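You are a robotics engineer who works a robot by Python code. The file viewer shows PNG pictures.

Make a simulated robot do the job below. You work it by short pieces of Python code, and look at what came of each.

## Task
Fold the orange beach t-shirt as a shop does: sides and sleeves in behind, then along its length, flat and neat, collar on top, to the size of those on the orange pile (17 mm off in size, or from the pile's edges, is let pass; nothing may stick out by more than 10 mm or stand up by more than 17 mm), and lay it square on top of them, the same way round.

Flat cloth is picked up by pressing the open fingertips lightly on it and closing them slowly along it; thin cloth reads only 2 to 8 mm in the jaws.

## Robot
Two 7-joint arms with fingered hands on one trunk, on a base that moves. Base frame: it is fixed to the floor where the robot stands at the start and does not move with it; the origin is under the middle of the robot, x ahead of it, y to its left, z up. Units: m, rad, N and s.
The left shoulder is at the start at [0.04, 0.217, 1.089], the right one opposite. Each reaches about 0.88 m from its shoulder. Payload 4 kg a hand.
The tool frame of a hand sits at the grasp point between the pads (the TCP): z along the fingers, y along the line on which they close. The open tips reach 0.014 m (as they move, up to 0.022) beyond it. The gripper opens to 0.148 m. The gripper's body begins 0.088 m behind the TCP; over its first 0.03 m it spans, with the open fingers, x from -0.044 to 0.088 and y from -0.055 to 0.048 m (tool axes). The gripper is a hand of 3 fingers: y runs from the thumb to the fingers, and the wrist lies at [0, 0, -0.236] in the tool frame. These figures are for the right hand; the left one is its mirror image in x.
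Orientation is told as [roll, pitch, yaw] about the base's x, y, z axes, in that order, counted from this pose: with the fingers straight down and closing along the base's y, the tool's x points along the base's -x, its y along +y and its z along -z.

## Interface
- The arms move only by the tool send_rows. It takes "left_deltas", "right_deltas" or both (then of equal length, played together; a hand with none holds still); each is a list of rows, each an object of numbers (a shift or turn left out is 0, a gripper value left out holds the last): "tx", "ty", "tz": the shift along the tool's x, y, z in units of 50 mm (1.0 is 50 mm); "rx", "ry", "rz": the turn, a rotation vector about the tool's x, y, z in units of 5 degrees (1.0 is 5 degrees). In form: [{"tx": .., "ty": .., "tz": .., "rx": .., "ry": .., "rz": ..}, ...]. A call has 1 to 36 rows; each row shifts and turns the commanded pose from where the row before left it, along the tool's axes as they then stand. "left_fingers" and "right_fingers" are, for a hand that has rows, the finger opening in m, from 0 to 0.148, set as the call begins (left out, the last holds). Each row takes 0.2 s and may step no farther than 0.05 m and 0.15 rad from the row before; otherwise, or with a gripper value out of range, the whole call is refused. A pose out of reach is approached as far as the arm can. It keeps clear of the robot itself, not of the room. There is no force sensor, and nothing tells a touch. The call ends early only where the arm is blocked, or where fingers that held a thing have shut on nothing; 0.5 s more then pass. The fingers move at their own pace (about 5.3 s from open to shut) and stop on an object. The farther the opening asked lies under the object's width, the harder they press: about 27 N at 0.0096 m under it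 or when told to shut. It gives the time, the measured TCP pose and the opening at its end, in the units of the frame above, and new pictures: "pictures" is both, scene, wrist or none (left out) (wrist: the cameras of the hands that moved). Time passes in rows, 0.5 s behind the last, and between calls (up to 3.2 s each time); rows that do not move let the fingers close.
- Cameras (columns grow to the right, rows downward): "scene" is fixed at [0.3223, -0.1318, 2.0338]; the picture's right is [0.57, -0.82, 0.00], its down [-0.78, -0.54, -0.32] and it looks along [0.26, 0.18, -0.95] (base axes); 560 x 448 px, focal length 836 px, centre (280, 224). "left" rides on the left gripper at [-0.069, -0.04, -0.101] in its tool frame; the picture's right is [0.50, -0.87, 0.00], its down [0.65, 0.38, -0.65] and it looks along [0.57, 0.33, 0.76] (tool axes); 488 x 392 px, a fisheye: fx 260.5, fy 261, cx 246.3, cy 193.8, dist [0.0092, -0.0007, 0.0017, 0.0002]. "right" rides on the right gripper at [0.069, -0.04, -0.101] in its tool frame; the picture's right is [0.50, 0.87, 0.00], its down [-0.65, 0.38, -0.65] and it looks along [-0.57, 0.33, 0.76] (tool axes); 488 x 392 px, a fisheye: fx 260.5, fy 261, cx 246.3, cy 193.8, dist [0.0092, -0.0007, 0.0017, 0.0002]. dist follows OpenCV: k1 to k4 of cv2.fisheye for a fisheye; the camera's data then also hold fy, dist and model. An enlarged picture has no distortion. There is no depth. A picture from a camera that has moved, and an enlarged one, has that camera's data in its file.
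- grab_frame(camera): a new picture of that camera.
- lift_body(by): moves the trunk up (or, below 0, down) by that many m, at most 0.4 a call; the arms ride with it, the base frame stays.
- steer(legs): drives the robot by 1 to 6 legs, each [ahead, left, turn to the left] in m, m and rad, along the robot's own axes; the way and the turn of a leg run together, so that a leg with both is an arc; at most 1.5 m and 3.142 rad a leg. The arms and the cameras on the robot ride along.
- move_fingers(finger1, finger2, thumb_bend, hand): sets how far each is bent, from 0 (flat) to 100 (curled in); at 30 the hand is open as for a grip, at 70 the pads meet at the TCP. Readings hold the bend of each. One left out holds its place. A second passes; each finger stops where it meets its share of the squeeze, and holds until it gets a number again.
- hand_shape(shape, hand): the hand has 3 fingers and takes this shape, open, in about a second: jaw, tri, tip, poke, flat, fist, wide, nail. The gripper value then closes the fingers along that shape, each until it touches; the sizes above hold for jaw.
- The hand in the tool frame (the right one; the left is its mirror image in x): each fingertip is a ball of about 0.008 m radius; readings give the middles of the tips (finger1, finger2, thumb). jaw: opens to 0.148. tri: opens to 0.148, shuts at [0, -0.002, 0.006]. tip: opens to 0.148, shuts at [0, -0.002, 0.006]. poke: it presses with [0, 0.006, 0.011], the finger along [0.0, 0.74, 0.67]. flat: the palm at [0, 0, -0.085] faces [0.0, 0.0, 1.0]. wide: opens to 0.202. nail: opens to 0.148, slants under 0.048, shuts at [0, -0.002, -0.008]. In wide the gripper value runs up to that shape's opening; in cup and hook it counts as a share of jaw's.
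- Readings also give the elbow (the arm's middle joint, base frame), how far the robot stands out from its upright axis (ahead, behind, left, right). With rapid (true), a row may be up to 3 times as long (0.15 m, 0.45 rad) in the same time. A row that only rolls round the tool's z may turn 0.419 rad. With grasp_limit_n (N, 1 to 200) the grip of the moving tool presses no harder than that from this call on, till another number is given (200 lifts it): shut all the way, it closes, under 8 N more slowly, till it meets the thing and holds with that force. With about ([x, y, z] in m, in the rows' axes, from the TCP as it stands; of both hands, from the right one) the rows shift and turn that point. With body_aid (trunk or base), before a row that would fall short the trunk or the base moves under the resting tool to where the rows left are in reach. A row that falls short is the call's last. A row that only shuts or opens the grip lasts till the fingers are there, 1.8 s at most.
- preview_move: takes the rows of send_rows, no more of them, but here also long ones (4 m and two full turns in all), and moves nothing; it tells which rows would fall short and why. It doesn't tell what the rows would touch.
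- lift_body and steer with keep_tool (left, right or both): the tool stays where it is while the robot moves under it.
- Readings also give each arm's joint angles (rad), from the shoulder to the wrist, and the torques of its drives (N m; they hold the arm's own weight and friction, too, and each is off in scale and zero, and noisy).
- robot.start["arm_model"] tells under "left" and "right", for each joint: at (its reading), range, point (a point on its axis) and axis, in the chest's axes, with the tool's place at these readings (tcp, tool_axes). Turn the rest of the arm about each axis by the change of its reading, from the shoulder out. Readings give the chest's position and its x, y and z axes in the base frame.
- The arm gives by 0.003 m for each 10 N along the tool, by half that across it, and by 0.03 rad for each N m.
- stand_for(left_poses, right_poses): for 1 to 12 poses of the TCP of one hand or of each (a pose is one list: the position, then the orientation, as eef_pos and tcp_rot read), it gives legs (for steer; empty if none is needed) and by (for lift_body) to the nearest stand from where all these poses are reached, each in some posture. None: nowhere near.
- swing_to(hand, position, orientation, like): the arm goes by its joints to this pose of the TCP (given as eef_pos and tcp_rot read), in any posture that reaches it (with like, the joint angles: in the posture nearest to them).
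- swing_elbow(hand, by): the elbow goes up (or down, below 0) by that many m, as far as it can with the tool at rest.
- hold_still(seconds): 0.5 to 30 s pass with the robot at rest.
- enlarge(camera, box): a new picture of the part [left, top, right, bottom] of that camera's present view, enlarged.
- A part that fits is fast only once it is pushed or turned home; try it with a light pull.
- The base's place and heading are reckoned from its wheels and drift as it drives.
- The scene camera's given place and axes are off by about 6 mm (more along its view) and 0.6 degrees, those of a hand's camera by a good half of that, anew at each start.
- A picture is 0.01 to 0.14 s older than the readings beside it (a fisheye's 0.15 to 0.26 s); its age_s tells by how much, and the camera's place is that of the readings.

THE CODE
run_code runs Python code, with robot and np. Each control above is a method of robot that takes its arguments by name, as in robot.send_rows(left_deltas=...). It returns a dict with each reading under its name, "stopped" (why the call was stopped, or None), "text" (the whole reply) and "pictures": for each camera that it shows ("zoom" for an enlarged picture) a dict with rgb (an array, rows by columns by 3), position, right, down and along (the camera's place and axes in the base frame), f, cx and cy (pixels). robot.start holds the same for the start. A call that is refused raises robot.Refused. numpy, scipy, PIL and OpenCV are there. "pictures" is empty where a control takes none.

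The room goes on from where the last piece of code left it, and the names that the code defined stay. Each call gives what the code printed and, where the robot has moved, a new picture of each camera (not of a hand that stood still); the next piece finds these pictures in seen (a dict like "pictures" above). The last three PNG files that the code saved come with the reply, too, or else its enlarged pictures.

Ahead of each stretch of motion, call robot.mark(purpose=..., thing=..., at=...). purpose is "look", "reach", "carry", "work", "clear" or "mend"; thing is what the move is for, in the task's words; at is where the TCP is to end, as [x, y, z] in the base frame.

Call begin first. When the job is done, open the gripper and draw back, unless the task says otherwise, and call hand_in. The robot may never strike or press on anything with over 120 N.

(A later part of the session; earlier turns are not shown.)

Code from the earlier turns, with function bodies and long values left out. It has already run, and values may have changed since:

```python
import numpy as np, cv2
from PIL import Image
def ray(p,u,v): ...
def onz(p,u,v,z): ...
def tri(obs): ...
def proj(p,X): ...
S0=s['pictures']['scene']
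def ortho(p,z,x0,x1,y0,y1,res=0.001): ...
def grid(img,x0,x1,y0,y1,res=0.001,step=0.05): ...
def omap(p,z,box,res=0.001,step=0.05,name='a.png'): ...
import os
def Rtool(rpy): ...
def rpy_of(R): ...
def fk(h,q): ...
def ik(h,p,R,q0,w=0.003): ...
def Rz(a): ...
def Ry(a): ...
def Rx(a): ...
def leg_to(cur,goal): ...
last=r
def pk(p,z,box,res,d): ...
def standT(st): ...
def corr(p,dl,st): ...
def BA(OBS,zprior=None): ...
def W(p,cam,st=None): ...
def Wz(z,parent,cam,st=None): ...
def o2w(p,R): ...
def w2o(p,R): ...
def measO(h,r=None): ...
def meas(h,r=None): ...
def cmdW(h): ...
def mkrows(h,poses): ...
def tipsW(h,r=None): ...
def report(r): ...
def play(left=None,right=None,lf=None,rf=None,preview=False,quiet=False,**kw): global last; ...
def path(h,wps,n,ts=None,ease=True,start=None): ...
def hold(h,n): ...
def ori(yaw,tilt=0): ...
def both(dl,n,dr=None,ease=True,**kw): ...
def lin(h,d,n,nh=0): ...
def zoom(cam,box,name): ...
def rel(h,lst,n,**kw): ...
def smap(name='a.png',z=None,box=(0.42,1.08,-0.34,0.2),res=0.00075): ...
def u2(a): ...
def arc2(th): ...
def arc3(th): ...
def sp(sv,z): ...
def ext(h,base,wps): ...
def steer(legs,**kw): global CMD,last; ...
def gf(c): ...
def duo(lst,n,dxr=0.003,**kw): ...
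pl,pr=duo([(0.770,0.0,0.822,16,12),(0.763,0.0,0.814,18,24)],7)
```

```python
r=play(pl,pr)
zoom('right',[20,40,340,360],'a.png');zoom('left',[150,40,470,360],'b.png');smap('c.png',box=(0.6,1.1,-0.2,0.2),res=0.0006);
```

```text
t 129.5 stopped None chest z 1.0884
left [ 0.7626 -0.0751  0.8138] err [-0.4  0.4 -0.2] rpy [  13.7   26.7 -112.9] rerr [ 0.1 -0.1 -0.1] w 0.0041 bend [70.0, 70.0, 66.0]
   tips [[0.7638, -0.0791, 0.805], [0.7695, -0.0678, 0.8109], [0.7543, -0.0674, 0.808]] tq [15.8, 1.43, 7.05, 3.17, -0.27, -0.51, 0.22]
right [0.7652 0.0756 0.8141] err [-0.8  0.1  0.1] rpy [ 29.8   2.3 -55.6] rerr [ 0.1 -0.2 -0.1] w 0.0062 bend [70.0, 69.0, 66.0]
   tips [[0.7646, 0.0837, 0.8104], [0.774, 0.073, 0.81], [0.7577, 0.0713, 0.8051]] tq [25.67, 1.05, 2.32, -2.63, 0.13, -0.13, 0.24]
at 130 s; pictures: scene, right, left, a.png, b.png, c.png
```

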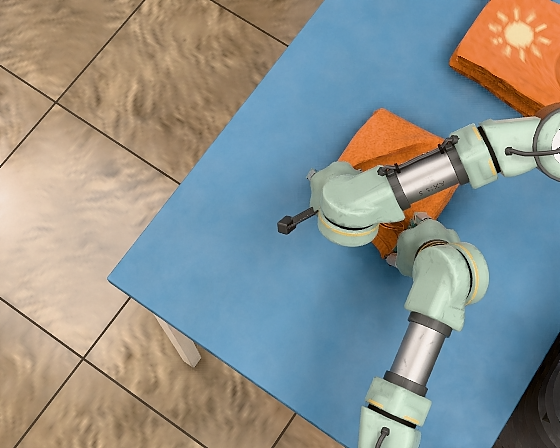

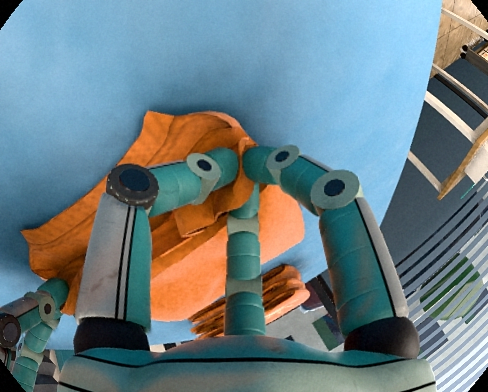

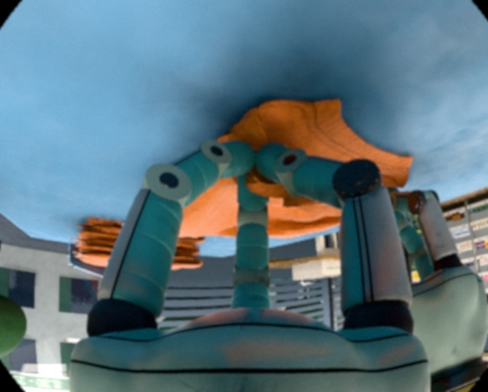

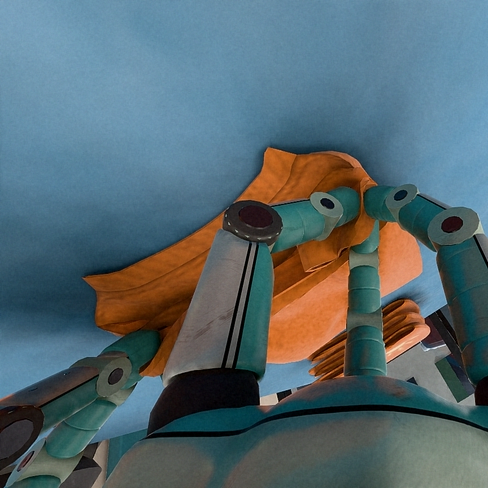

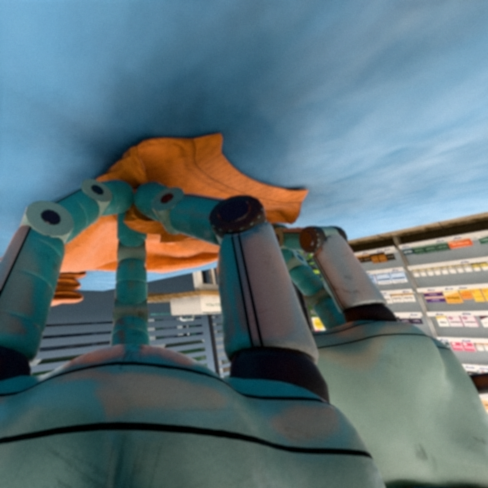

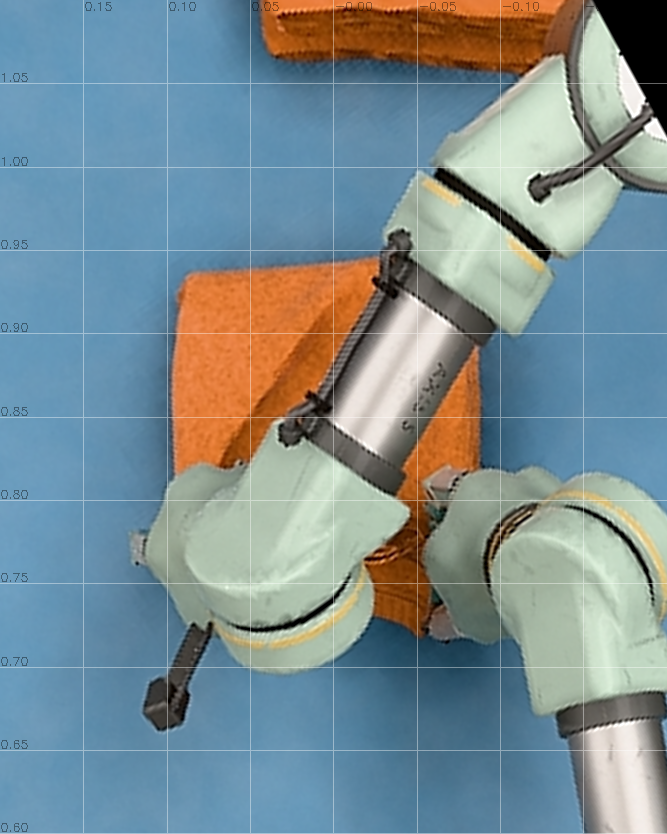

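```python
robot.mark(purpose='clear',thing='hem of the orange beach t-shirt',at=list(w2o([0.72,0.075,0.87],np.eye(3))[0]))
pl=path('left',[([0.745,-0.082,0.815],Ry(-10)@ori(240,15)),([0.718,-0.086,0.812],ori(240,12)),([0.708,-0.088,0.832],ori(240,12)),([0.712,-0.092,0.875],ori(240,12))],17,ts=[0.3,0.6,0.75,1],ease=False)
pr=path('right',[([0.752,0.082,0.820],Ry(-10)@ori(300,15)),([0.722,0.086,0.819],ori(300,14)),([0.712,0.086,0.838],ori(300,14)),([0.716,0.086,0.88],ori(300,14))],17,ts=[0.3,0.6,0.75,1],ease=False)
play(pl,pr,preview=True)
r=play(pl,pr,0.056,0.056)
R6=gf('right');L6=gf('left');b1=(0.66,1.0,-0.14,0.14)
omap(W(R6,'right'),0.79,b1,0.0005,0.02,'a.png');omap(W(L6,'left'),0.79,b1,0.0005,0.02,'b.png');smap('c.png',z=0.79,box=b1,res=0.0005);
```

```text
every row is in reach
left fingertips at the last pose, as now bent (base frame): [[0.752, -0.121, 0.866], [0.76, -0.109, 0.869], [0.744, -0.108, 0.872]]
right fingertips at the last pose, as now bent (base frame): [[0.77, 0.07, 0.875], [0.778, 0.058, 0.871], [0.761, 0.058, 0.874]]
t 134.2 stopped None chest z 1.0877
left [ 0.7121 -0.0925  0.8753] err [ 0.1 -0.5  0.3] rpy [  -5.9   10.5 -120.3] rerr [ 0.  -0.2  0.2] w 0.057 bend [55.0, 55.0, 55.0]
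   tips [[0.7129, -0.1262, 0.8623], [0.7436, -0.0731, 0.8733], [0.6806, -0.0735, 0.8738]] tq [17.26, 0.94, 6.95, 0.23, -0.24, -0.3, 0.11]
right [0.7158 0.0855 0.8791] err [-0.2 -0.5 -0.9] rpy [  7.4  12.1 -59.2] rerr [ 0.1 -0.2 -0. ] w 0.0572 bend [55.0, 55.0, 55.0]
   tips [[0.7151, 0.1224, 0.8825], [0.7483, 0.0686, 0.8686], [0.6842, 0.0702, 0.8688]] tq [26.85, 0.45, 2.86, -1.95, 0.32, -0.09, 0.19]
at 134 s; pictures: scene, right, left, a.png, b.png, c.png
```

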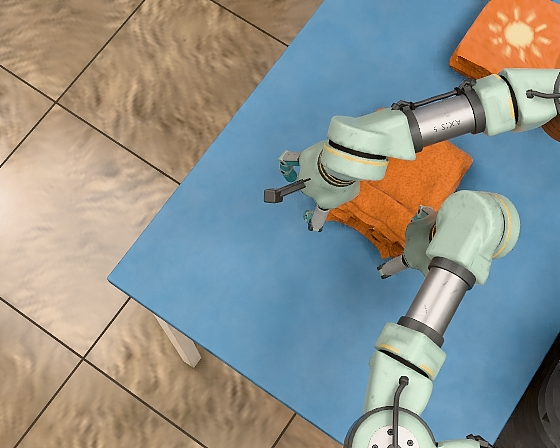

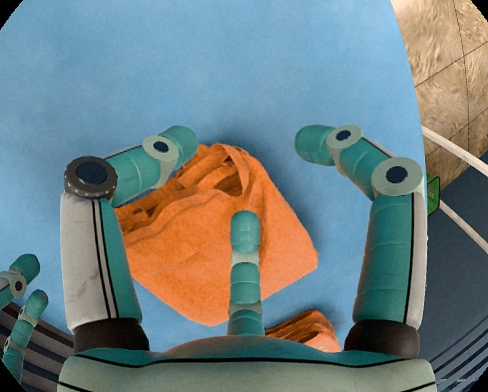

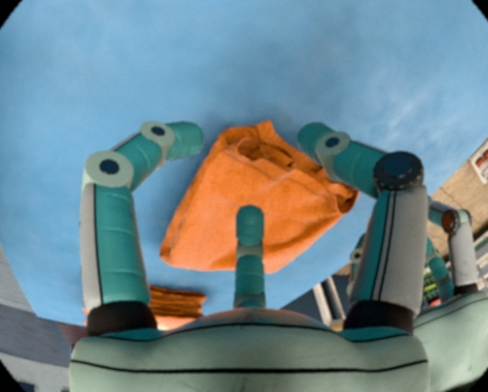

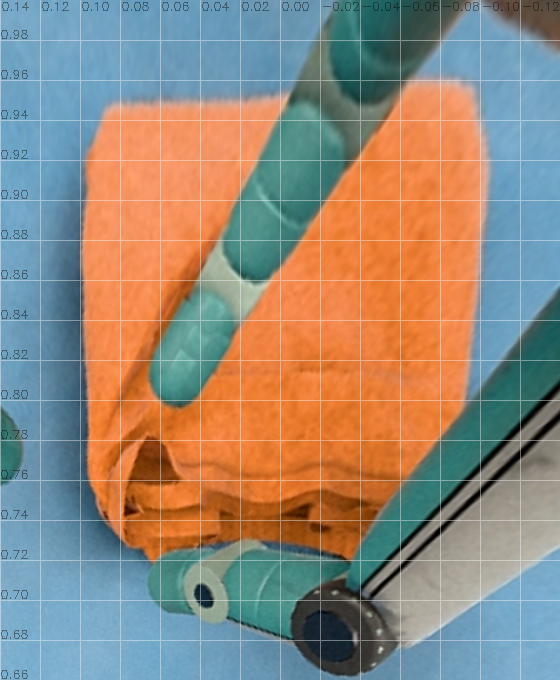

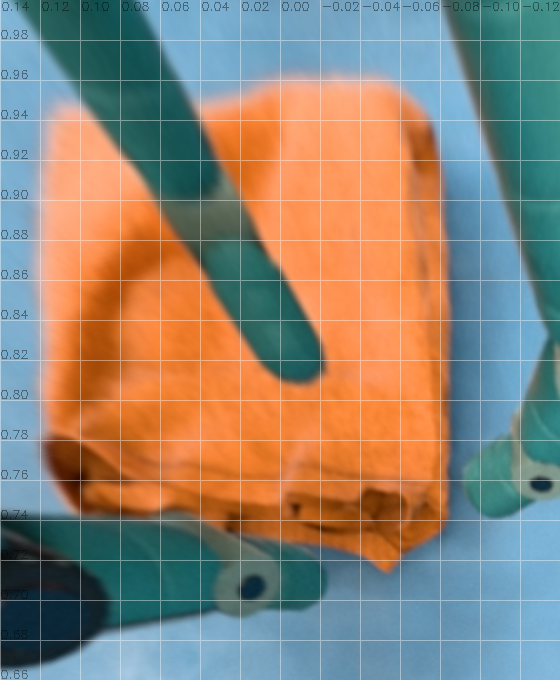

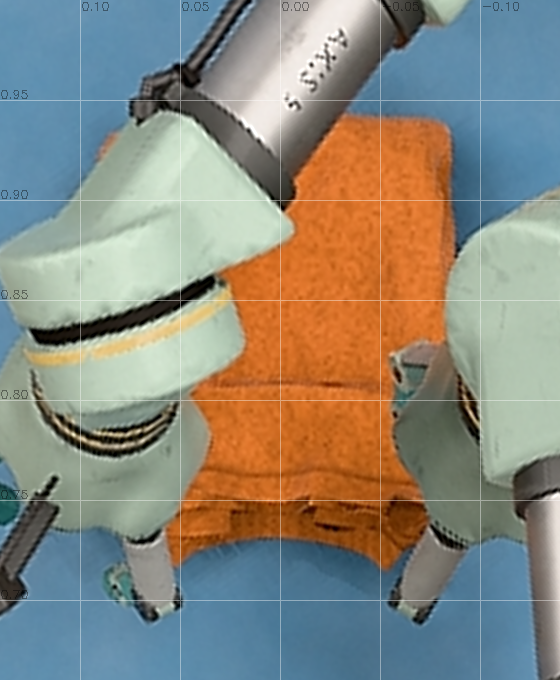

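```python
Z1=zoom('right',[110,110,330,330],'a.png');Z2=zoom('left',[150,90,370,310],'b.png');Z3=zoom('scene',[310,120,490,270],'c.png')
```

```text
at 134 s; pictures: a.png, b.png, c.png
```

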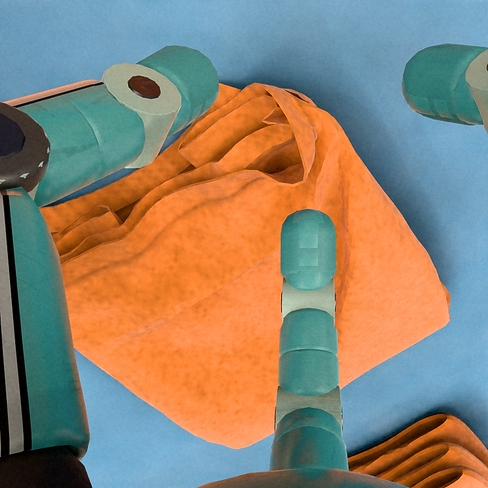

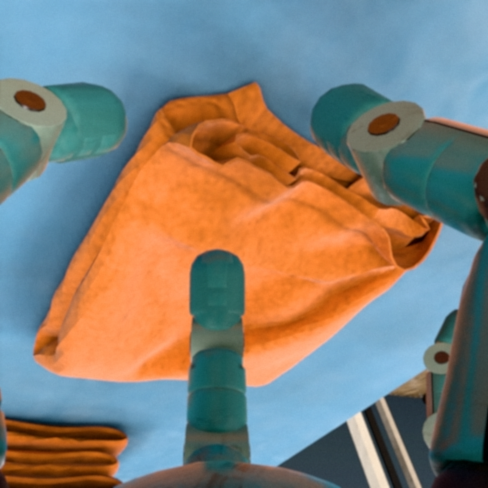

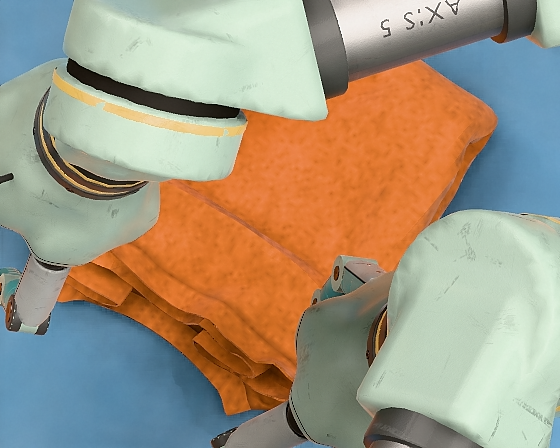

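```python
RgL=Ry(-4.5)@ori(240,1);RgR=Ry(-4.5)@ori(300,12)
tL=np.array(last['left_fingertips']);tR=np.array(last['right_fingertips'])
gL=np.array([0.775,-0.064,0.791])-RgL@tL[1];gR=np.array([0.779,0.071,0.791])-RgR@tR[1]
print(gL,gR,(tL@RgL.T+gL),(tR@RgR.T+gR))
pl=path('left',[(gL+[-0.004,0,0.035],RgL),(gL,RgL)],11,ts=[0.55,1]);pr=path('right',[(gR+[-0.004,0,0.035],RgR),(gR,RgR)],11,ts=[0.55,1])
play(pl,pr,preview=True)
```

```text
[ 0.7431 -0.0826  0.7943] [0.7459 0.0883 0.7984] [[ 0.7442 -0.1181  0.788 ]
 [ 0.775  -0.064   0.791 ]
 [ 0.7122 -0.064   0.7868]] [[0.745  0.1253 0.8004]
 [0.779  0.071  0.791 ]
 [0.7151 0.0727 0.7864]]
every row is in reach
left fingertips at the last pose, as now bent (base frame): [[0.784, -0.144, 0.788], [0.819, -0.092, 0.791], [0.757, -0.088, 0.786]]
right fingertips at the last pose, as now bent (base frame): [[0.804, 0.099, 0.8], [0.832, 0.042, 0.791], [0.77, 0.048, 0.786]]
at 134 s; pictures: scene
```

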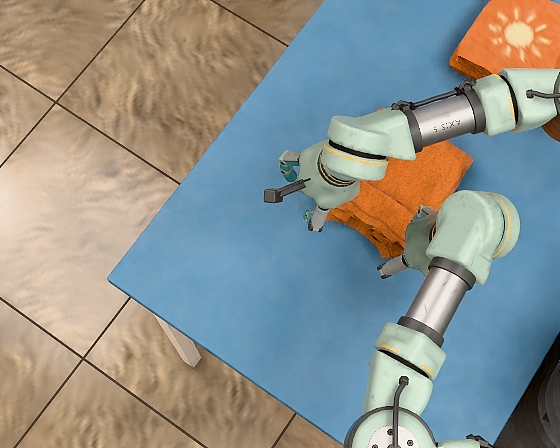

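```python
robot.mark(purpose='reach',thing='folded orange beach t-shirt',at=list(w2o(gR,np.eye(3))[0]))
r=play(pl,pr)
Z1=zoom('right',[110,60,370,320],'a.png');Z2=zoom('left',[130,60,390,320],'b.png')
```

```text
t 137.1 stopped None chest z 1.0879
left [ 0.7437 -0.0828  0.7974] err [ 0.7 -0.2  3.1] rpy [   3.5    3.4 -119.6] rerr [ 0.2 -0.2  0.3] w 0.0567 bend [55.0, 55.0, 55.0]
   tips [[0.7451, -0.1182, 0.791], [0.7743, -0.0643, 0.7942], [0.7128, -0.0643, 0.7898]] tq [14.16, 2.31, 4.96, 2.46, -0.07, -0.16, 0.35]
right [0.7463 0.0877 0.8015] err [ 0.4 -0.6  3.1] rpy [ 10.3   7.8 -58.8] rerr [-0.1 -0.4 -0. ] w 0.057 bend [55.0, 56.0, 55.0]
   tips [[0.7455, 0.1247, 0.8034], [0.7773, 0.0721, 0.7959], [0.7157, 0.072, 0.7893]] tq [19.98, -0.09, 1.49, -1.49, 0.52, -0.22, 0.21]
at 137 s; pictures: scene, right, left, a.png, b.png
```

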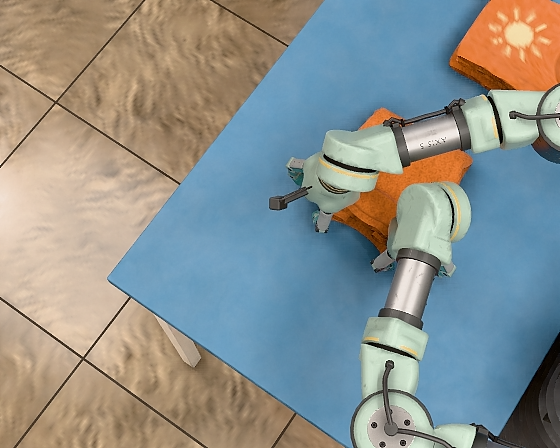

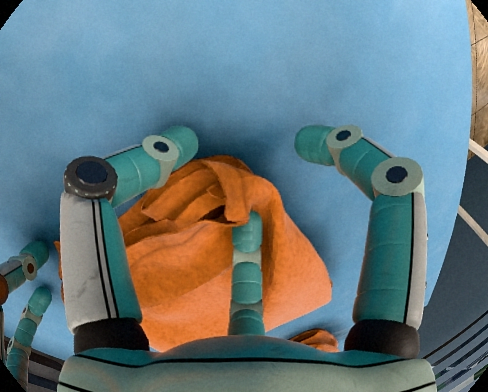

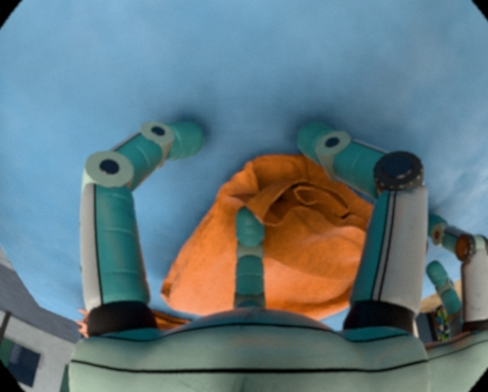

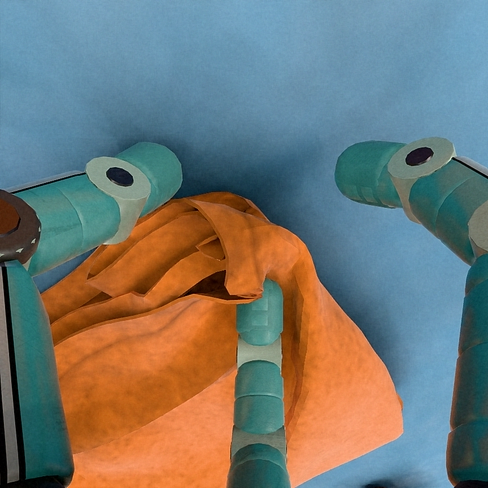

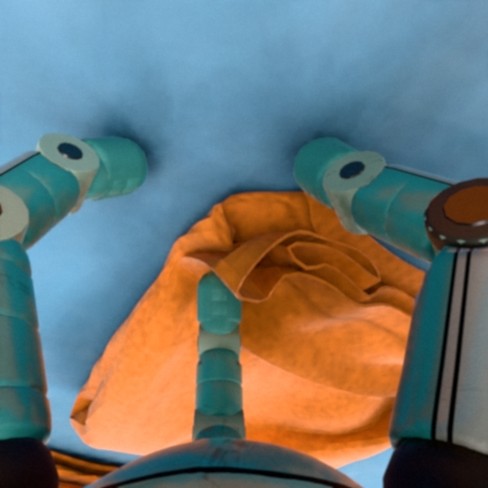

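```python
def toward(h,i,d):
    t=np.array(last[h+'_fingertips'])[i].copy();t[2]=0;return cmdW(h)[1]@(t/np.linalg.norm(t))*d
robot.mark(purpose='work',thing='folded orange beach t-shirt',at=list(w2o(gR+[0.022,-0.012,0],np.eye(3))[0]))
r=play(lin('left',toward('left',1,0.025)+[0,0,-0.0015],9,5),lin('right',toward('right',1,0.025)+[0,0,-0.0015],9,5),0.0,0.0,grasp_limit_n=20)
Z1=zoom('right',[140,70,350,280],'a.png');Z2=zoom('left',[140,70,350,280],'b.png')
```

```text
t 140.5 stopped None chest z 1.0878
left [ 0.7644 -0.0688  0.7981] err [0.  0.9 3.4] rpy [   3.4    3.4 -119.6] rerr [ 0.2 -0.1  0.3] w 0.0008 bend [70.0, 69.0, 70.0]
   tips [[0.7655, -0.0752, 0.791], [0.7751, -0.0646, 0.7953], [0.7577, -0.0641, 0.7904]] tq [14.62, 1.62, 4.98, 2.2, 0.15, -0.11, 0.23]
right [0.7674 0.0764 0.7992] err [-0.4 -0.   3.1] rpy [ 10.2   8.1 -58.7] rerr [ 0.1 -0.2  0. ] w 0.0089 bend [71.0, 69.0, 67.0]
   tips [[0.7679, 0.0823, 0.7946], [0.779, 0.0722, 0.7966], [0.7572, 0.0709, 0.7919]] tq [20.41, 0.76, 2.01, -0.54, 0.54, 0.1, 0.26]
at 141 s; pictures: scene, right, left, a.png, b.png
```

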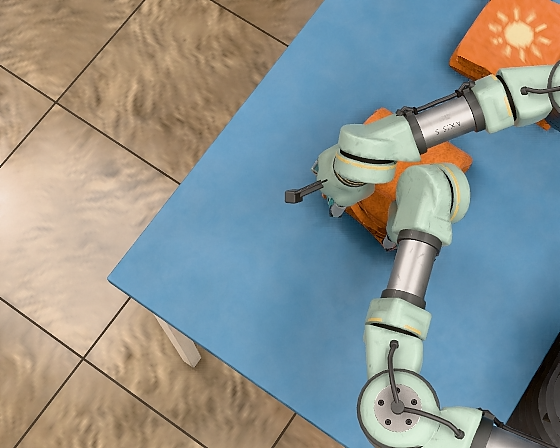

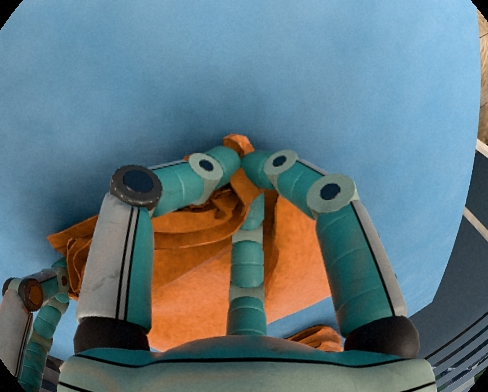

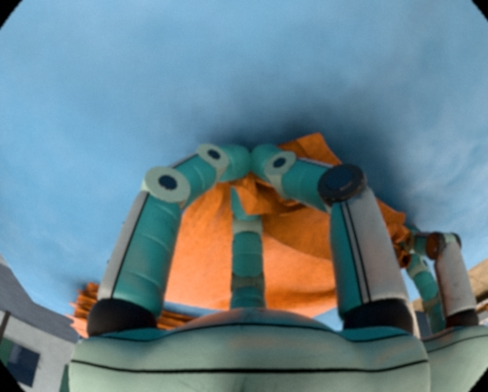

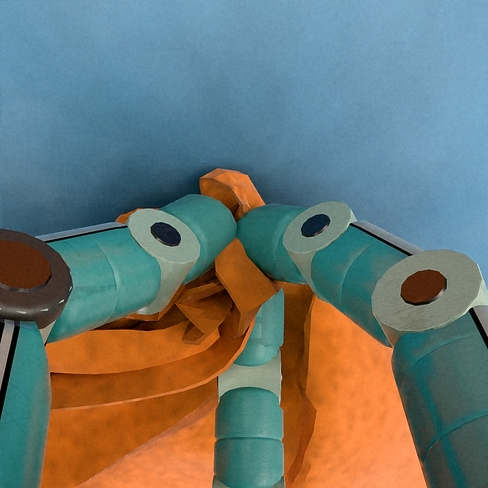

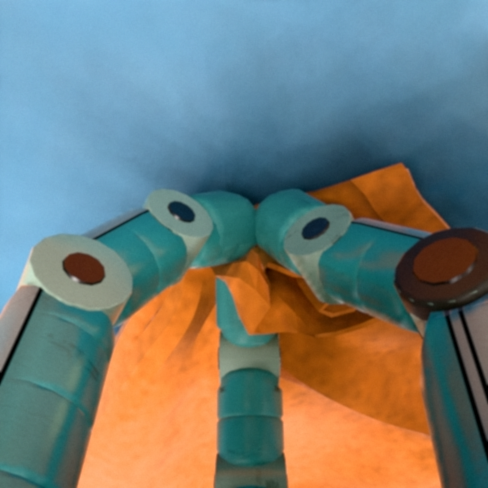

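```python
robot.mark(purpose='carry',thing='folded orange beach t-shirt',at=list(w2o([1.217,-0.16,0.86],np.eye(3))[0]))
r=both(np.array([0.012,0,0.05]),7)
Z1=zoom('right',[20,50,350,380],'a.png');Z2=zoom('left',[140,50,470,380],'b.png');zoom('scene',[290,130,470,280],'c.png');
```

```text
t 143.0 stopped None chest z 1.0877
left [ 0.777  -0.0693  0.8448] err [0.6 0.4 0.1] rpy [   3.4    3.1 -119.6] rerr [-0.   0.   0.2] w 0.0005 bend [70.0, 69.0, 70.0]
   tips [[0.778, -0.0758, 0.8377], [0.7877, -0.0652, 0.842], [0.7699, -0.0661, 0.8393]] tq [17.76, 1.74, 6.77, 2.43, -0.12, -0.31, 0.16]
right [0.7799 0.0764 0.845 ] err [ 0.1  0.  -1.1] rpy [ 10.    8.  -58.8] rerr [-0. -0.  0.] w 0.0089 bend [71.0, 70.0, 67.0]
   tips [[0.7804, 0.0823, 0.8403], [0.7904, 0.0711, 0.8417], [0.7697, 0.0709, 0.8377]] tq [25.91, 0.2, 3.63, -1.73, 0.25, -0.16, 0.21]
at 143 s; pictures: scene, right, left, a.png, b.png, c.png
```

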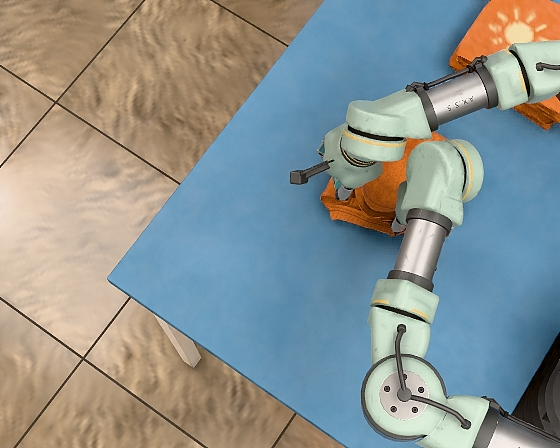

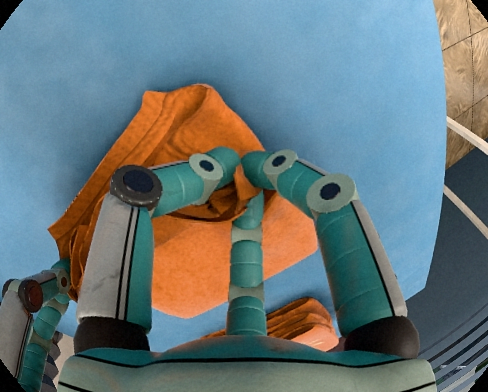

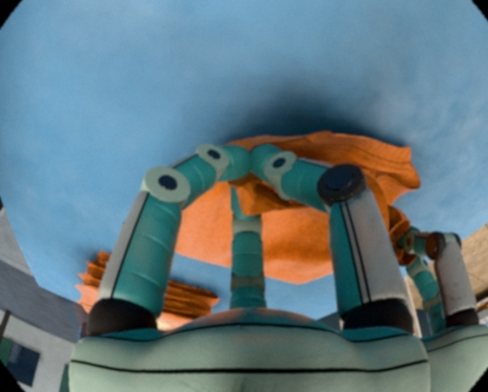

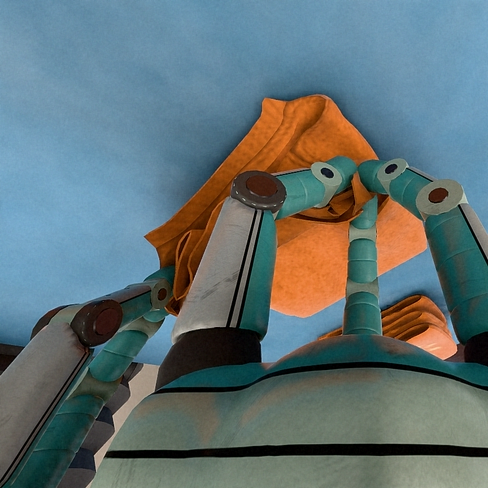

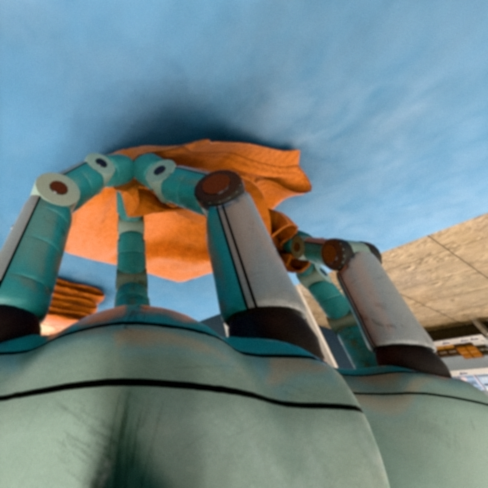

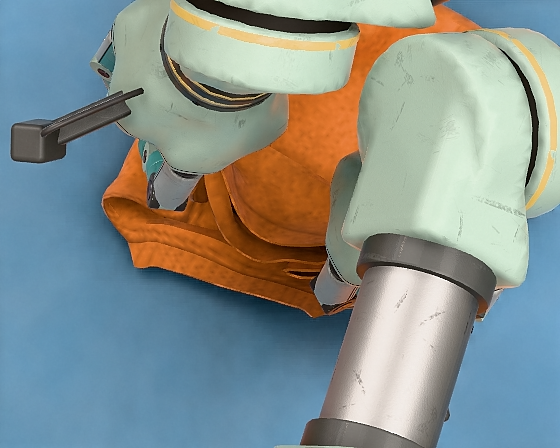

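```python
R7=gf('right');L7=gf('left');b2=(0.68,0.88,-0.10,0.12)
omap(W(R7,'right'),0.783,b2,0.0003,0.02,'a.png')
Z1=zoom('right',[20,170,160,330],'b.png');Z2=zoom('left',[200,110,340,230],'c.png')
print(tri([(W(R7,'right'),48,229),(W(L7,'left'),330,132)]),tri([(W(R7,'right'),144,92),(W(L7,'left'),411,148)]))
```

```text
(array([ 0.7409, -0.0435,  0.8296]), [0.0, 0.0]) (array([0.7268, 0.051 , 0.7838]), [0.0003, 0.0003])
at 143 s; pictures: a.png, b.png, c.png
```

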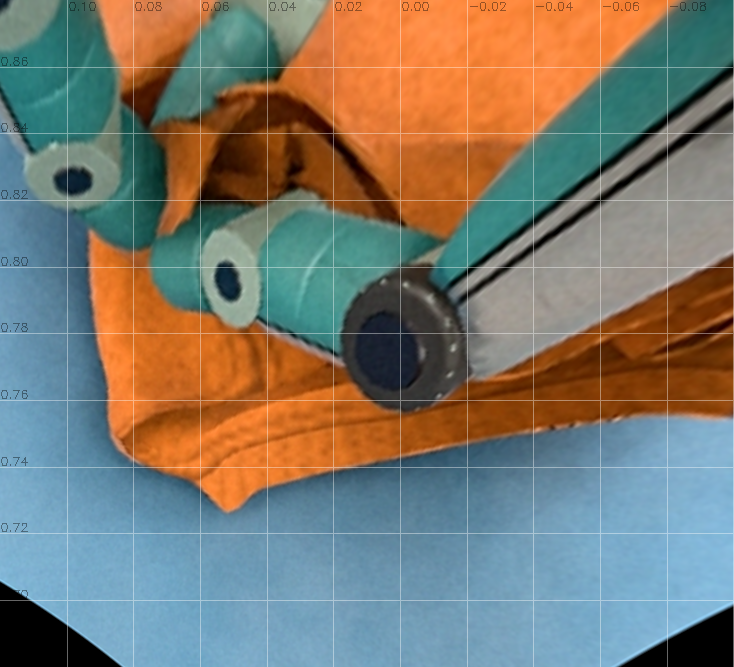

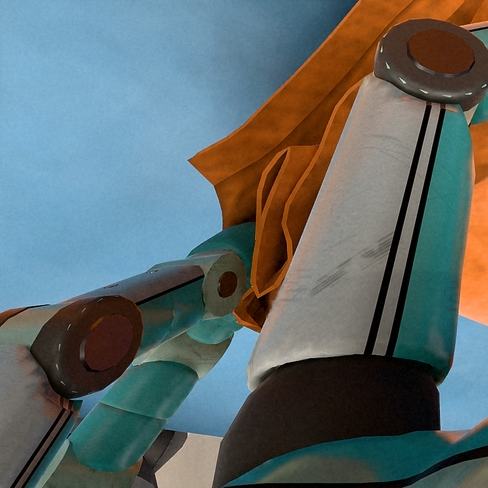

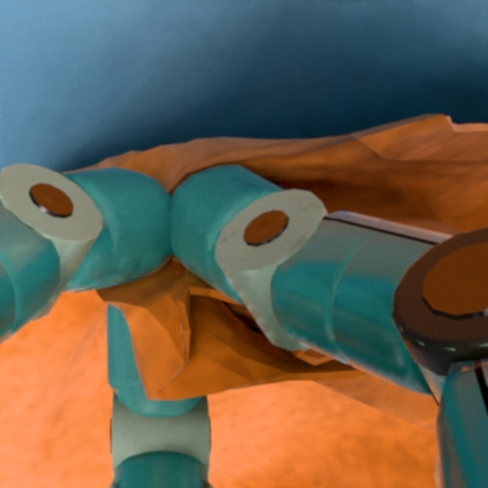

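```python
robot.mark(purpose='mend',thing='folded orange beach t-shirt',at=list(w2o([0.72,0.085,0.84],np.eye(3))[0]))
pl=path('left',[([0.768,-0.070,0.822],RgL),([0.761,-0.071,0.804],RgL)],7);pr=path('right',[([0.770,0.075,0.825],RgR),([0.762,0.074,0.809],RgR)],7)
r=play(pl,pr,quiet=True)
pl=path('left',[([0.738,-0.080,0.807],RgL),([0.712,-0.082,0.809],RgL),([0.702,-0.083,0.83],RgL),([0.72,-0.086,0.875],ori(240,3))],18,ts=[0.4,0.65,0.8,1],ease=False)
pr=path('right',[([0.740,0.083,0.812],RgR),([0.716,0.085,0.814],RgR),([0.708,0.085,0.835],ori(300,15)),([0.725,0.083,0.88],ori(300,14))],18,ts=[0.4,0.65,0.8,1],ease=False)
play(pl,pr,preview=True)
r=play(pl,pr,0.052,0.052)
Z1=zoom('right',[110,100,340,330],'a.png');Z2=zoom('left',[150,90,380,320],'b.png');Z3=zoom('scene',[310,120,490,270],'c.png')
```

```text
every row is in reach
left fingertips at the last pose, as now bent (base frame): [[0.762, -0.117, 0.867], [0.773, -0.106, 0.871], [0.756, -0.105, 0.869]]
right fingertips at the last pose, as now bent (base frame): [[0.78, 0.064, 0.874], [0.79, 0.053, 0.875], [0.769, 0.054, 0.873]]
t 149.0 stopped None chest z 1.0877
left [ 0.7192 -0.086   0.8743] err [-0.8  0.  -0.7] rpy [  -1.7    2.6 -119.9] rerr [0.1 0.2 0.1] w 0.0527 bend [56.0, 56.0, 56.0]
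   tips [[0.7191, -0.1202, 0.8669], [0.7489, -0.0685, 0.8694], [0.6897, -0.0691, 0.8692]] tq [17.89, 2.3, 7.76, 0.96, -0.04, -0.29, 0.13]
right [0.7238 0.0828 0.8789] err [-1.2 -0.2 -1.1] rpy [  7.1  11.9 -59.3] rerr [-0.2 -0.1 -0.1] w 0.0516 bend [56.0, 56.0, 56.0]
   tips [[0.7239, 0.1181, 0.8806], [0.754, 0.0667, 0.8684], [0.6948, 0.0675, 0.8689]] tq [26.28, 0.7, 3.06, -2.12, 0.31, -0.09, 0.2]
at 149 s; pictures: scene, right, left, a.png, b.png, c.png
```

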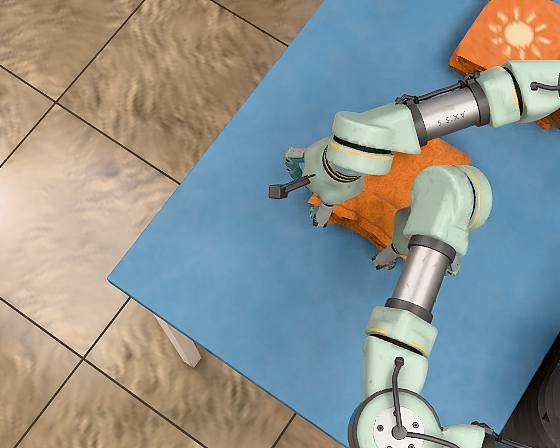

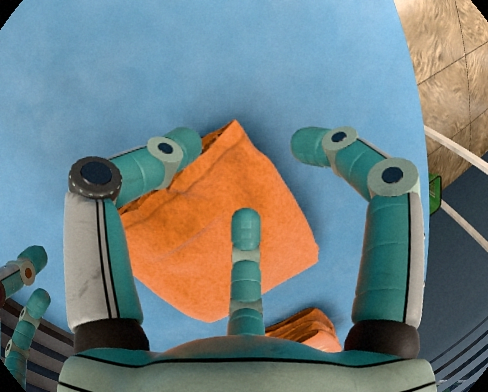

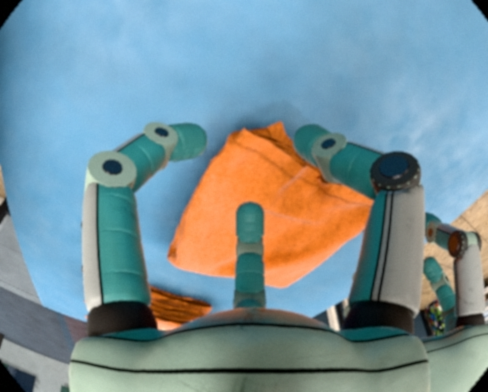

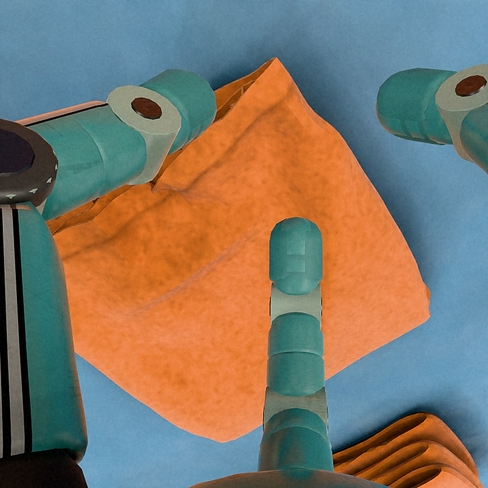

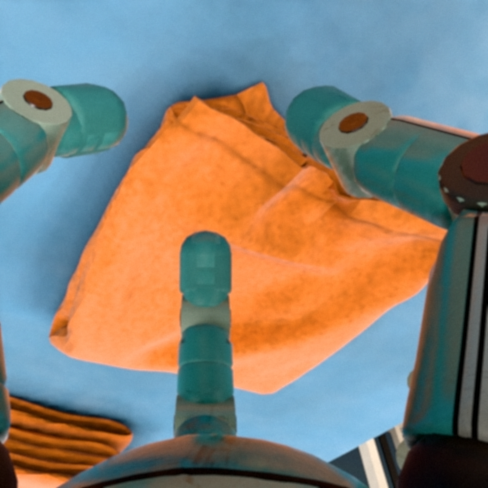

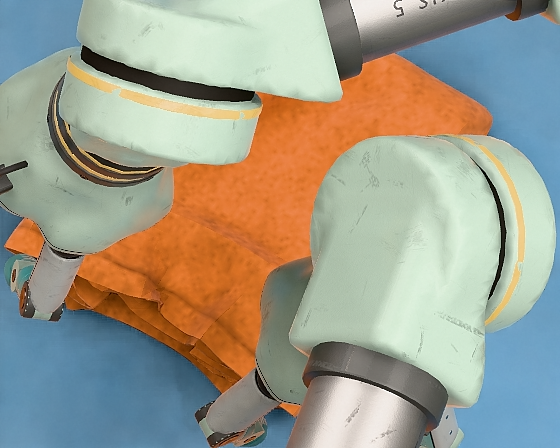

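```python
R8=seen['right'];L8=seen['left']
robot.mark(purpose='reach',thing='folded orange beach t-shirt',at=list(w2o([0.925,0.085,0.80],np.eye(3))[0]))
pl=path('left',[([0.925,-0.082,0.865],ori(240,0))],10);pr=path('right',[([0.922,0.085,0.868],ori(300,6))],10)
r=play(pl,pr)
R9=gf('right');L9=gf('left');b1=(0.66,1.0,-0.14,0.14)
SS=Wz(robot.enlarge(camera='scene',box=[290,90,500,280])['pictures']['zoom'],S0,'scene')
a=omap(W(R8,'right'),0.795,b1,0.0005,0.02,'a.png');b=omap(W(R9,'right'),0.795,b1,0.0005,0.02,'b.png');omap(SS,0.795,b1,0.0005,0.02,'c.png')
c=omap(W(L9,'left'),0.795,b1,0.0005,0.02,'d.png')
Image.fromarray(np.hstack([np.array(Image.open(n)) for n in('b.png','d.png')])).save('b.png');Image.open('a.png').save('a.png');Image.open('c.png').save('c.png');os.remove('d.png')
```

```text
t 152.5 stopped None chest z 1.0887
left [ 0.925  -0.0816  0.8648] err [ 0.   0.4 -0.2] rpy [   0.     0.  -119.9] rerr [ 0.  -0.   0.1] w 0.0527 bend [56.0, 56.0, 56.0]
   tips [[0.925, -0.1162, 0.8593], [0.9548, -0.0644, 0.8591], [0.8956, -0.065, 0.8587]] tq [17.94, 2.31, 6.17, 1.59, -0.17, -0.29, 0.19]
right [0.9219 0.0854 0.8674] err [-0.1  0.4 -0.6] rpy [  3.    5.2 -59.8] rerr [0. 0. 0.] w 0.0516 bend [56.0, 56.0, 56.0]
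   tips [[0.9219, 0.1206, 0.8643], [0.9521, 0.0681, 0.8591], [0.8928, 0.0688, 0.8596]] tq [26.23, -0.46, 4.03, -1.99, 0.38, -0.06, 0.21]
at 153 s; pictures: scene, right, left, b.png, a.png, c.png
```

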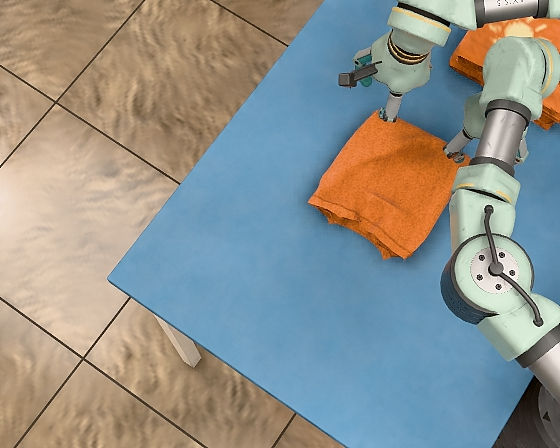

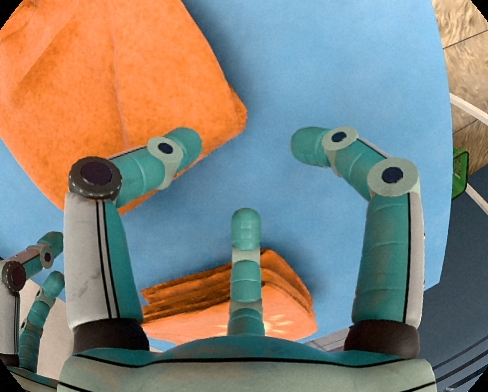

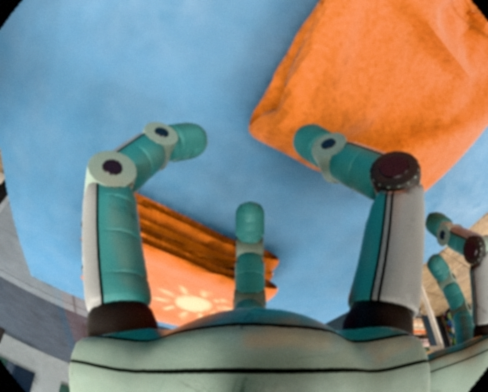

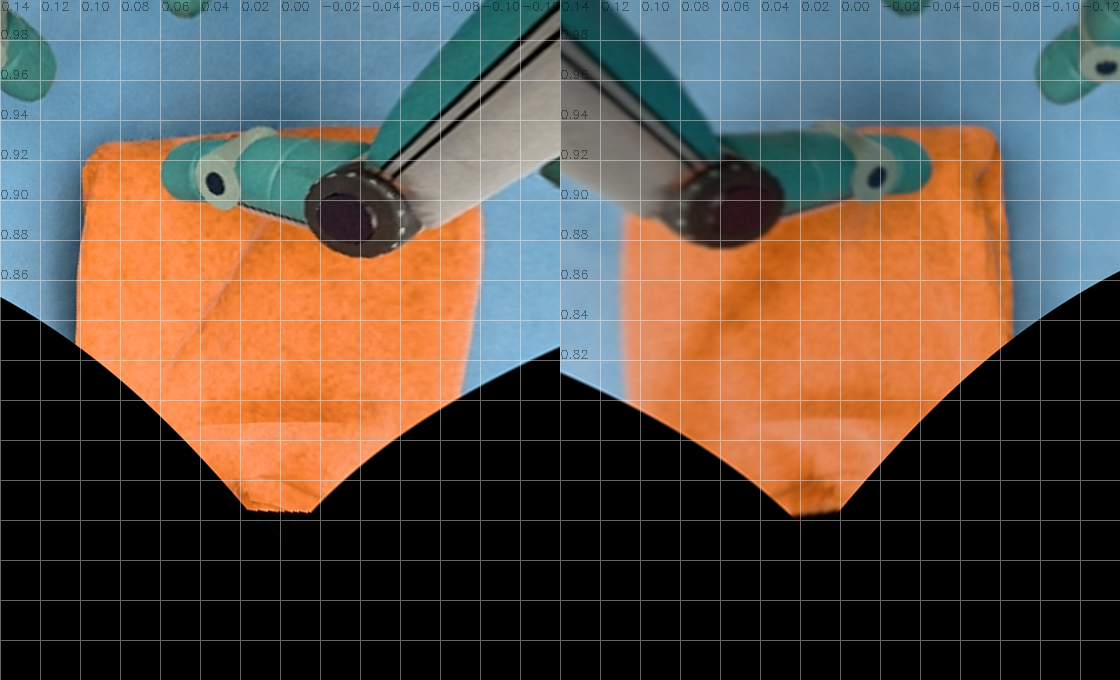

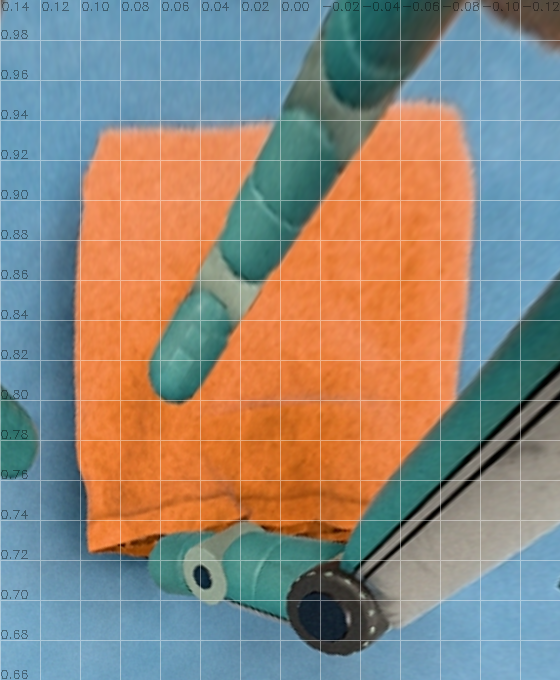

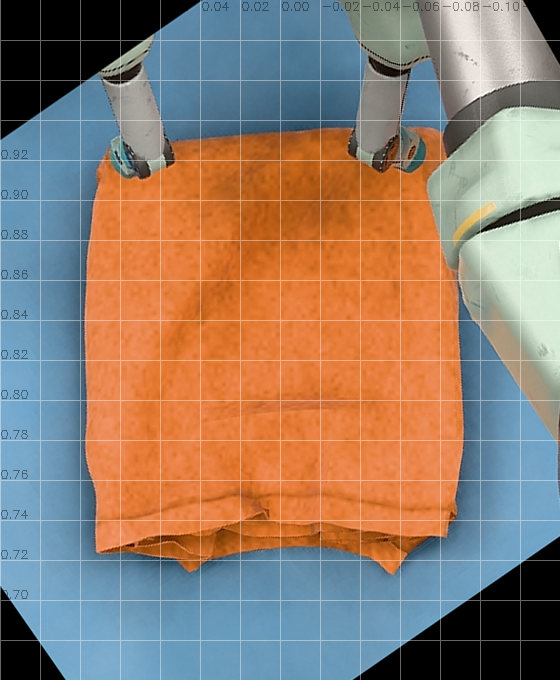

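```python
RgL=Ry(4)@ori(240,1);RgR=Ry(4)@ori(300,3)
tL=np.array(last['left_fingertips']);tR=np.array(last['right_fingertips'])
gL=np.array([0.897,-0.064,0.791])-RgL@tL[2];gR=np.array([0.891,0.075,0.791])-RgR@tR[2]
print(gL,gR,(tL@RgL.T+gL),(tR@RgR.T+gR))
pl=path('left',[(gL+[0,0,0.03],RgL),(gL,RgL)],9,ts=[0.5,1]);pr=path('right',[(gR+[0,0,0.03],RgR),(gR,RgR)],9,ts=[0.5,1])
play(pl,pr,preview=True)
r=play(pl,pr)
Z1=zoom('right',[110,40,370,300],'a.png');Z2=zoom('left',[130,40,390,300],'b.png')
```

```text
[ 0.9268 -0.0807  0.7947] [0.9204 0.092  0.7959] [[ 0.9262 -0.1152  0.7887]
 [ 0.9561 -0.0634  0.7873]
 [ 0.897  -0.064   0.791 ]] [[0.9202 0.127  0.7909]
 [0.9501 0.0742 0.7864]
 [0.891  0.075  0.791 ]]
every row is in reach
left fingertips at the last pose, as now bent (base frame): [[0.966, -0.154, 0.788], [0.999, -0.104, 0.787], [0.94, -0.101, 0.791]]
right fingertips at the last pose, as now bent (base frame): [[0.978, 0.087, 0.791], [1.004, 0.033, 0.786], [0.945, 0.038, 0.79]]
t 154.9 stopped None chest z 1.0889
left [ 0.9266 -0.0808  0.7983] err [-0.2 -0.1  3.6] rpy [  -4.4   -1.  -119.7] rerr [0.3 0.3 0.3] w 0.0527 bend [56.0, 56.0, 56.0]
   tips [[0.9262, -0.1152, 0.792], [0.9558, -0.0633, 0.7908], [0.8967, -0.0642, 0.7948]] tq [14.24, 0.21, 3.71, 1.0, 0.11, -0.47, 0.16]
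right [0.9197 0.0919 0.799 ] err [-0.8 -0.1  3.1] rpy [ -2.2   4.8 -60.2] rerr [ 0.1  0.3 -0. ] w 0.0524 bend [56.0, 56.0, 56.0]
   tips [[0.9194, 0.1269, 0.7941], [0.9492, 0.0741, 0.7894], [0.8908, 0.077, 0.7941]] tq [21.36, -0.41, 2.21, -1.4, 0.23, -0.19, 0.16]
at 155 s; pictures: scene, right, left, a.png, b.png
```

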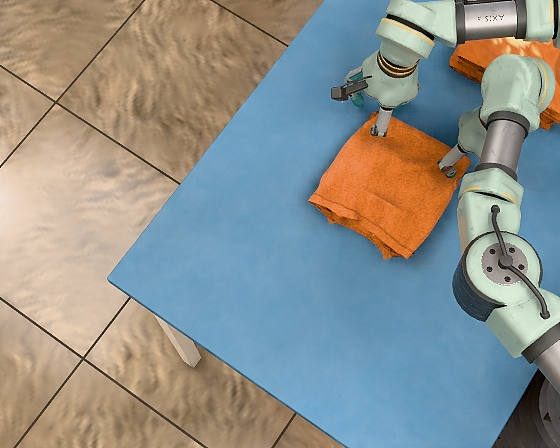

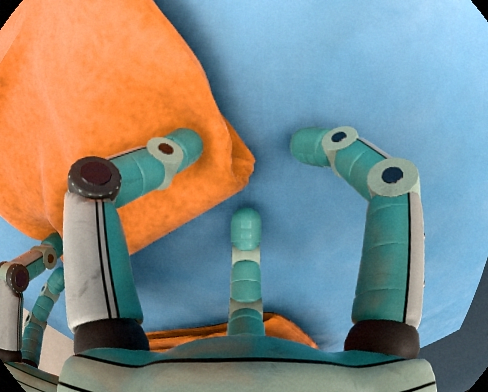

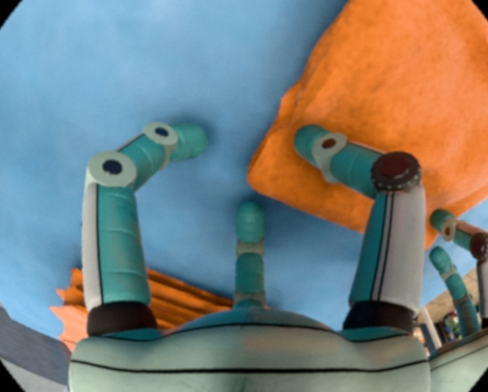

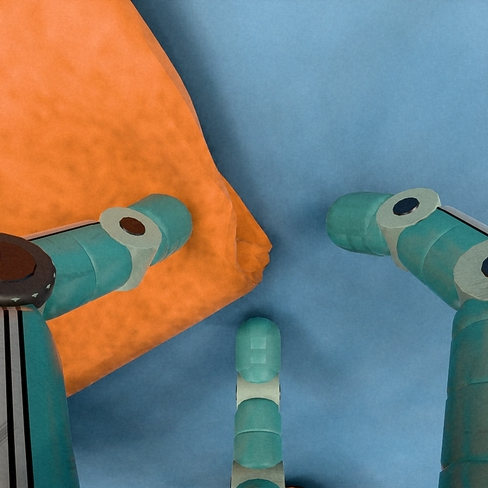

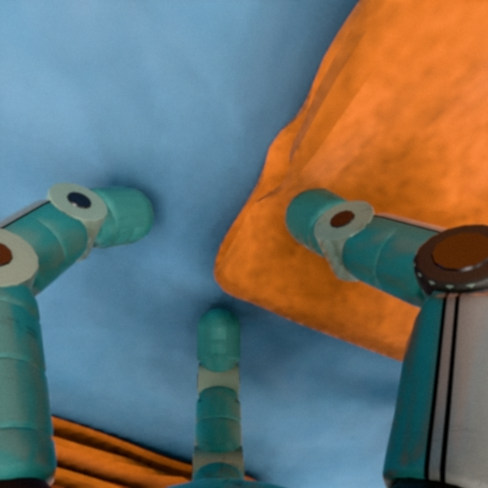

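```python
robot.mark(purpose='carry',thing='folded orange beach t-shirt',at=list(w2o([1.217,0.02,0.86],np.eye(3))[0]))
r=play(lin('left',toward('left',2,0.023)+[0,0,-0.0015],8,5),lin('right',toward('right',2,0.023)+[0,0,-0.001],8,5),0.0,0.0,grasp_limit_n=20)
Z1=zoom('right',[140,70,350,280],'a.png');Z2=zoom('left',[140,70,350,280],'b.png')
a=np.hstack([Z1['rgb'],Z2['rgb']]);Image.fromarray(a).save('a.png')
r=both(np.array([-0.008,0,0.06]),8)
Z1=zoom('right',[20,20,350,350],'b.png');Z2=zoom('left',[140,20,470,350],'b.png')
Image.fromarray(np.hstack([Z1['rgb'],Z2['rgb']])).save('b.png');zoom('scene',[290,90,500,280],'c.png');
```

```text
t 158.1 stopped None chest z 1.0888
left [ 0.9064 -0.0686  0.7966] err [-0.4  0.9  1.8] rpy [  -4.2   -1.  -119.8] rerr [0.2 0.1 0.2] w 0.0162 bend [71.0, 71.0, 60.0]
   tips [[0.8995, -0.0717, 0.791], [0.908, -0.0614, 0.7909], [0.8885, -0.0584, 0.7964]] tq [15.35, 0.77, 4.97, 0.71, 0.21, -0.15, 0.18]
right [0.899  0.0814 0.7998] err [-1.2  0.3  4.1] rpy [ -2.    4.7 -60.2] rerr [ 0.1  0.1 -0. ] w 0.0051 bend [69.0, 67.0, 67.0]
   tips [[0.8992, 0.0907, 0.7931], [0.9089, 0.0786, 0.7916], [0.8893, 0.0764, 0.7947]] tq [19.96, -0.06, 2.09, -0.65, 0.31, -0.35, 0.21]
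t 160.2 stopped None chest z 1.0899
left [ 0.8984 -0.0693  0.8542] err [-0.3  0.2 -0.6] rpy [  -3.9   -1.2 -119.8] rerr [-0.1 -0.   0.2] w 0.0132 bend [71.0, 71.0, 61.0]
   tips [[0.8917, -0.0723, 0.8476], [0.9005, -0.0627, 0.8467], [0.8808, -0.0588, 0.8529]] tq [18.65, 2.08, 6.21, 0.87, -0.09, -0.01, 0.09]
right [0.8916 0.081  0.8553] err [-0.6 -0.1 -0.4] rpy [ -1.9   4.6 -60.2] rerr [ 0.  -0.1 -0.1] w 0.0046 bend [69.0, 68.0, 67.0]
   tips [[0.891, 0.0888, 0.8489], [0.9016, 0.0782, 0.8471], [0.8819, 0.0761, 0.8502]] tq [27.16, 0.59, 3.99, -1.29, 0.36, -0.11, 0.25]
at 160 s; pictures: scene, right, left, a.png, b.png, c.png
```

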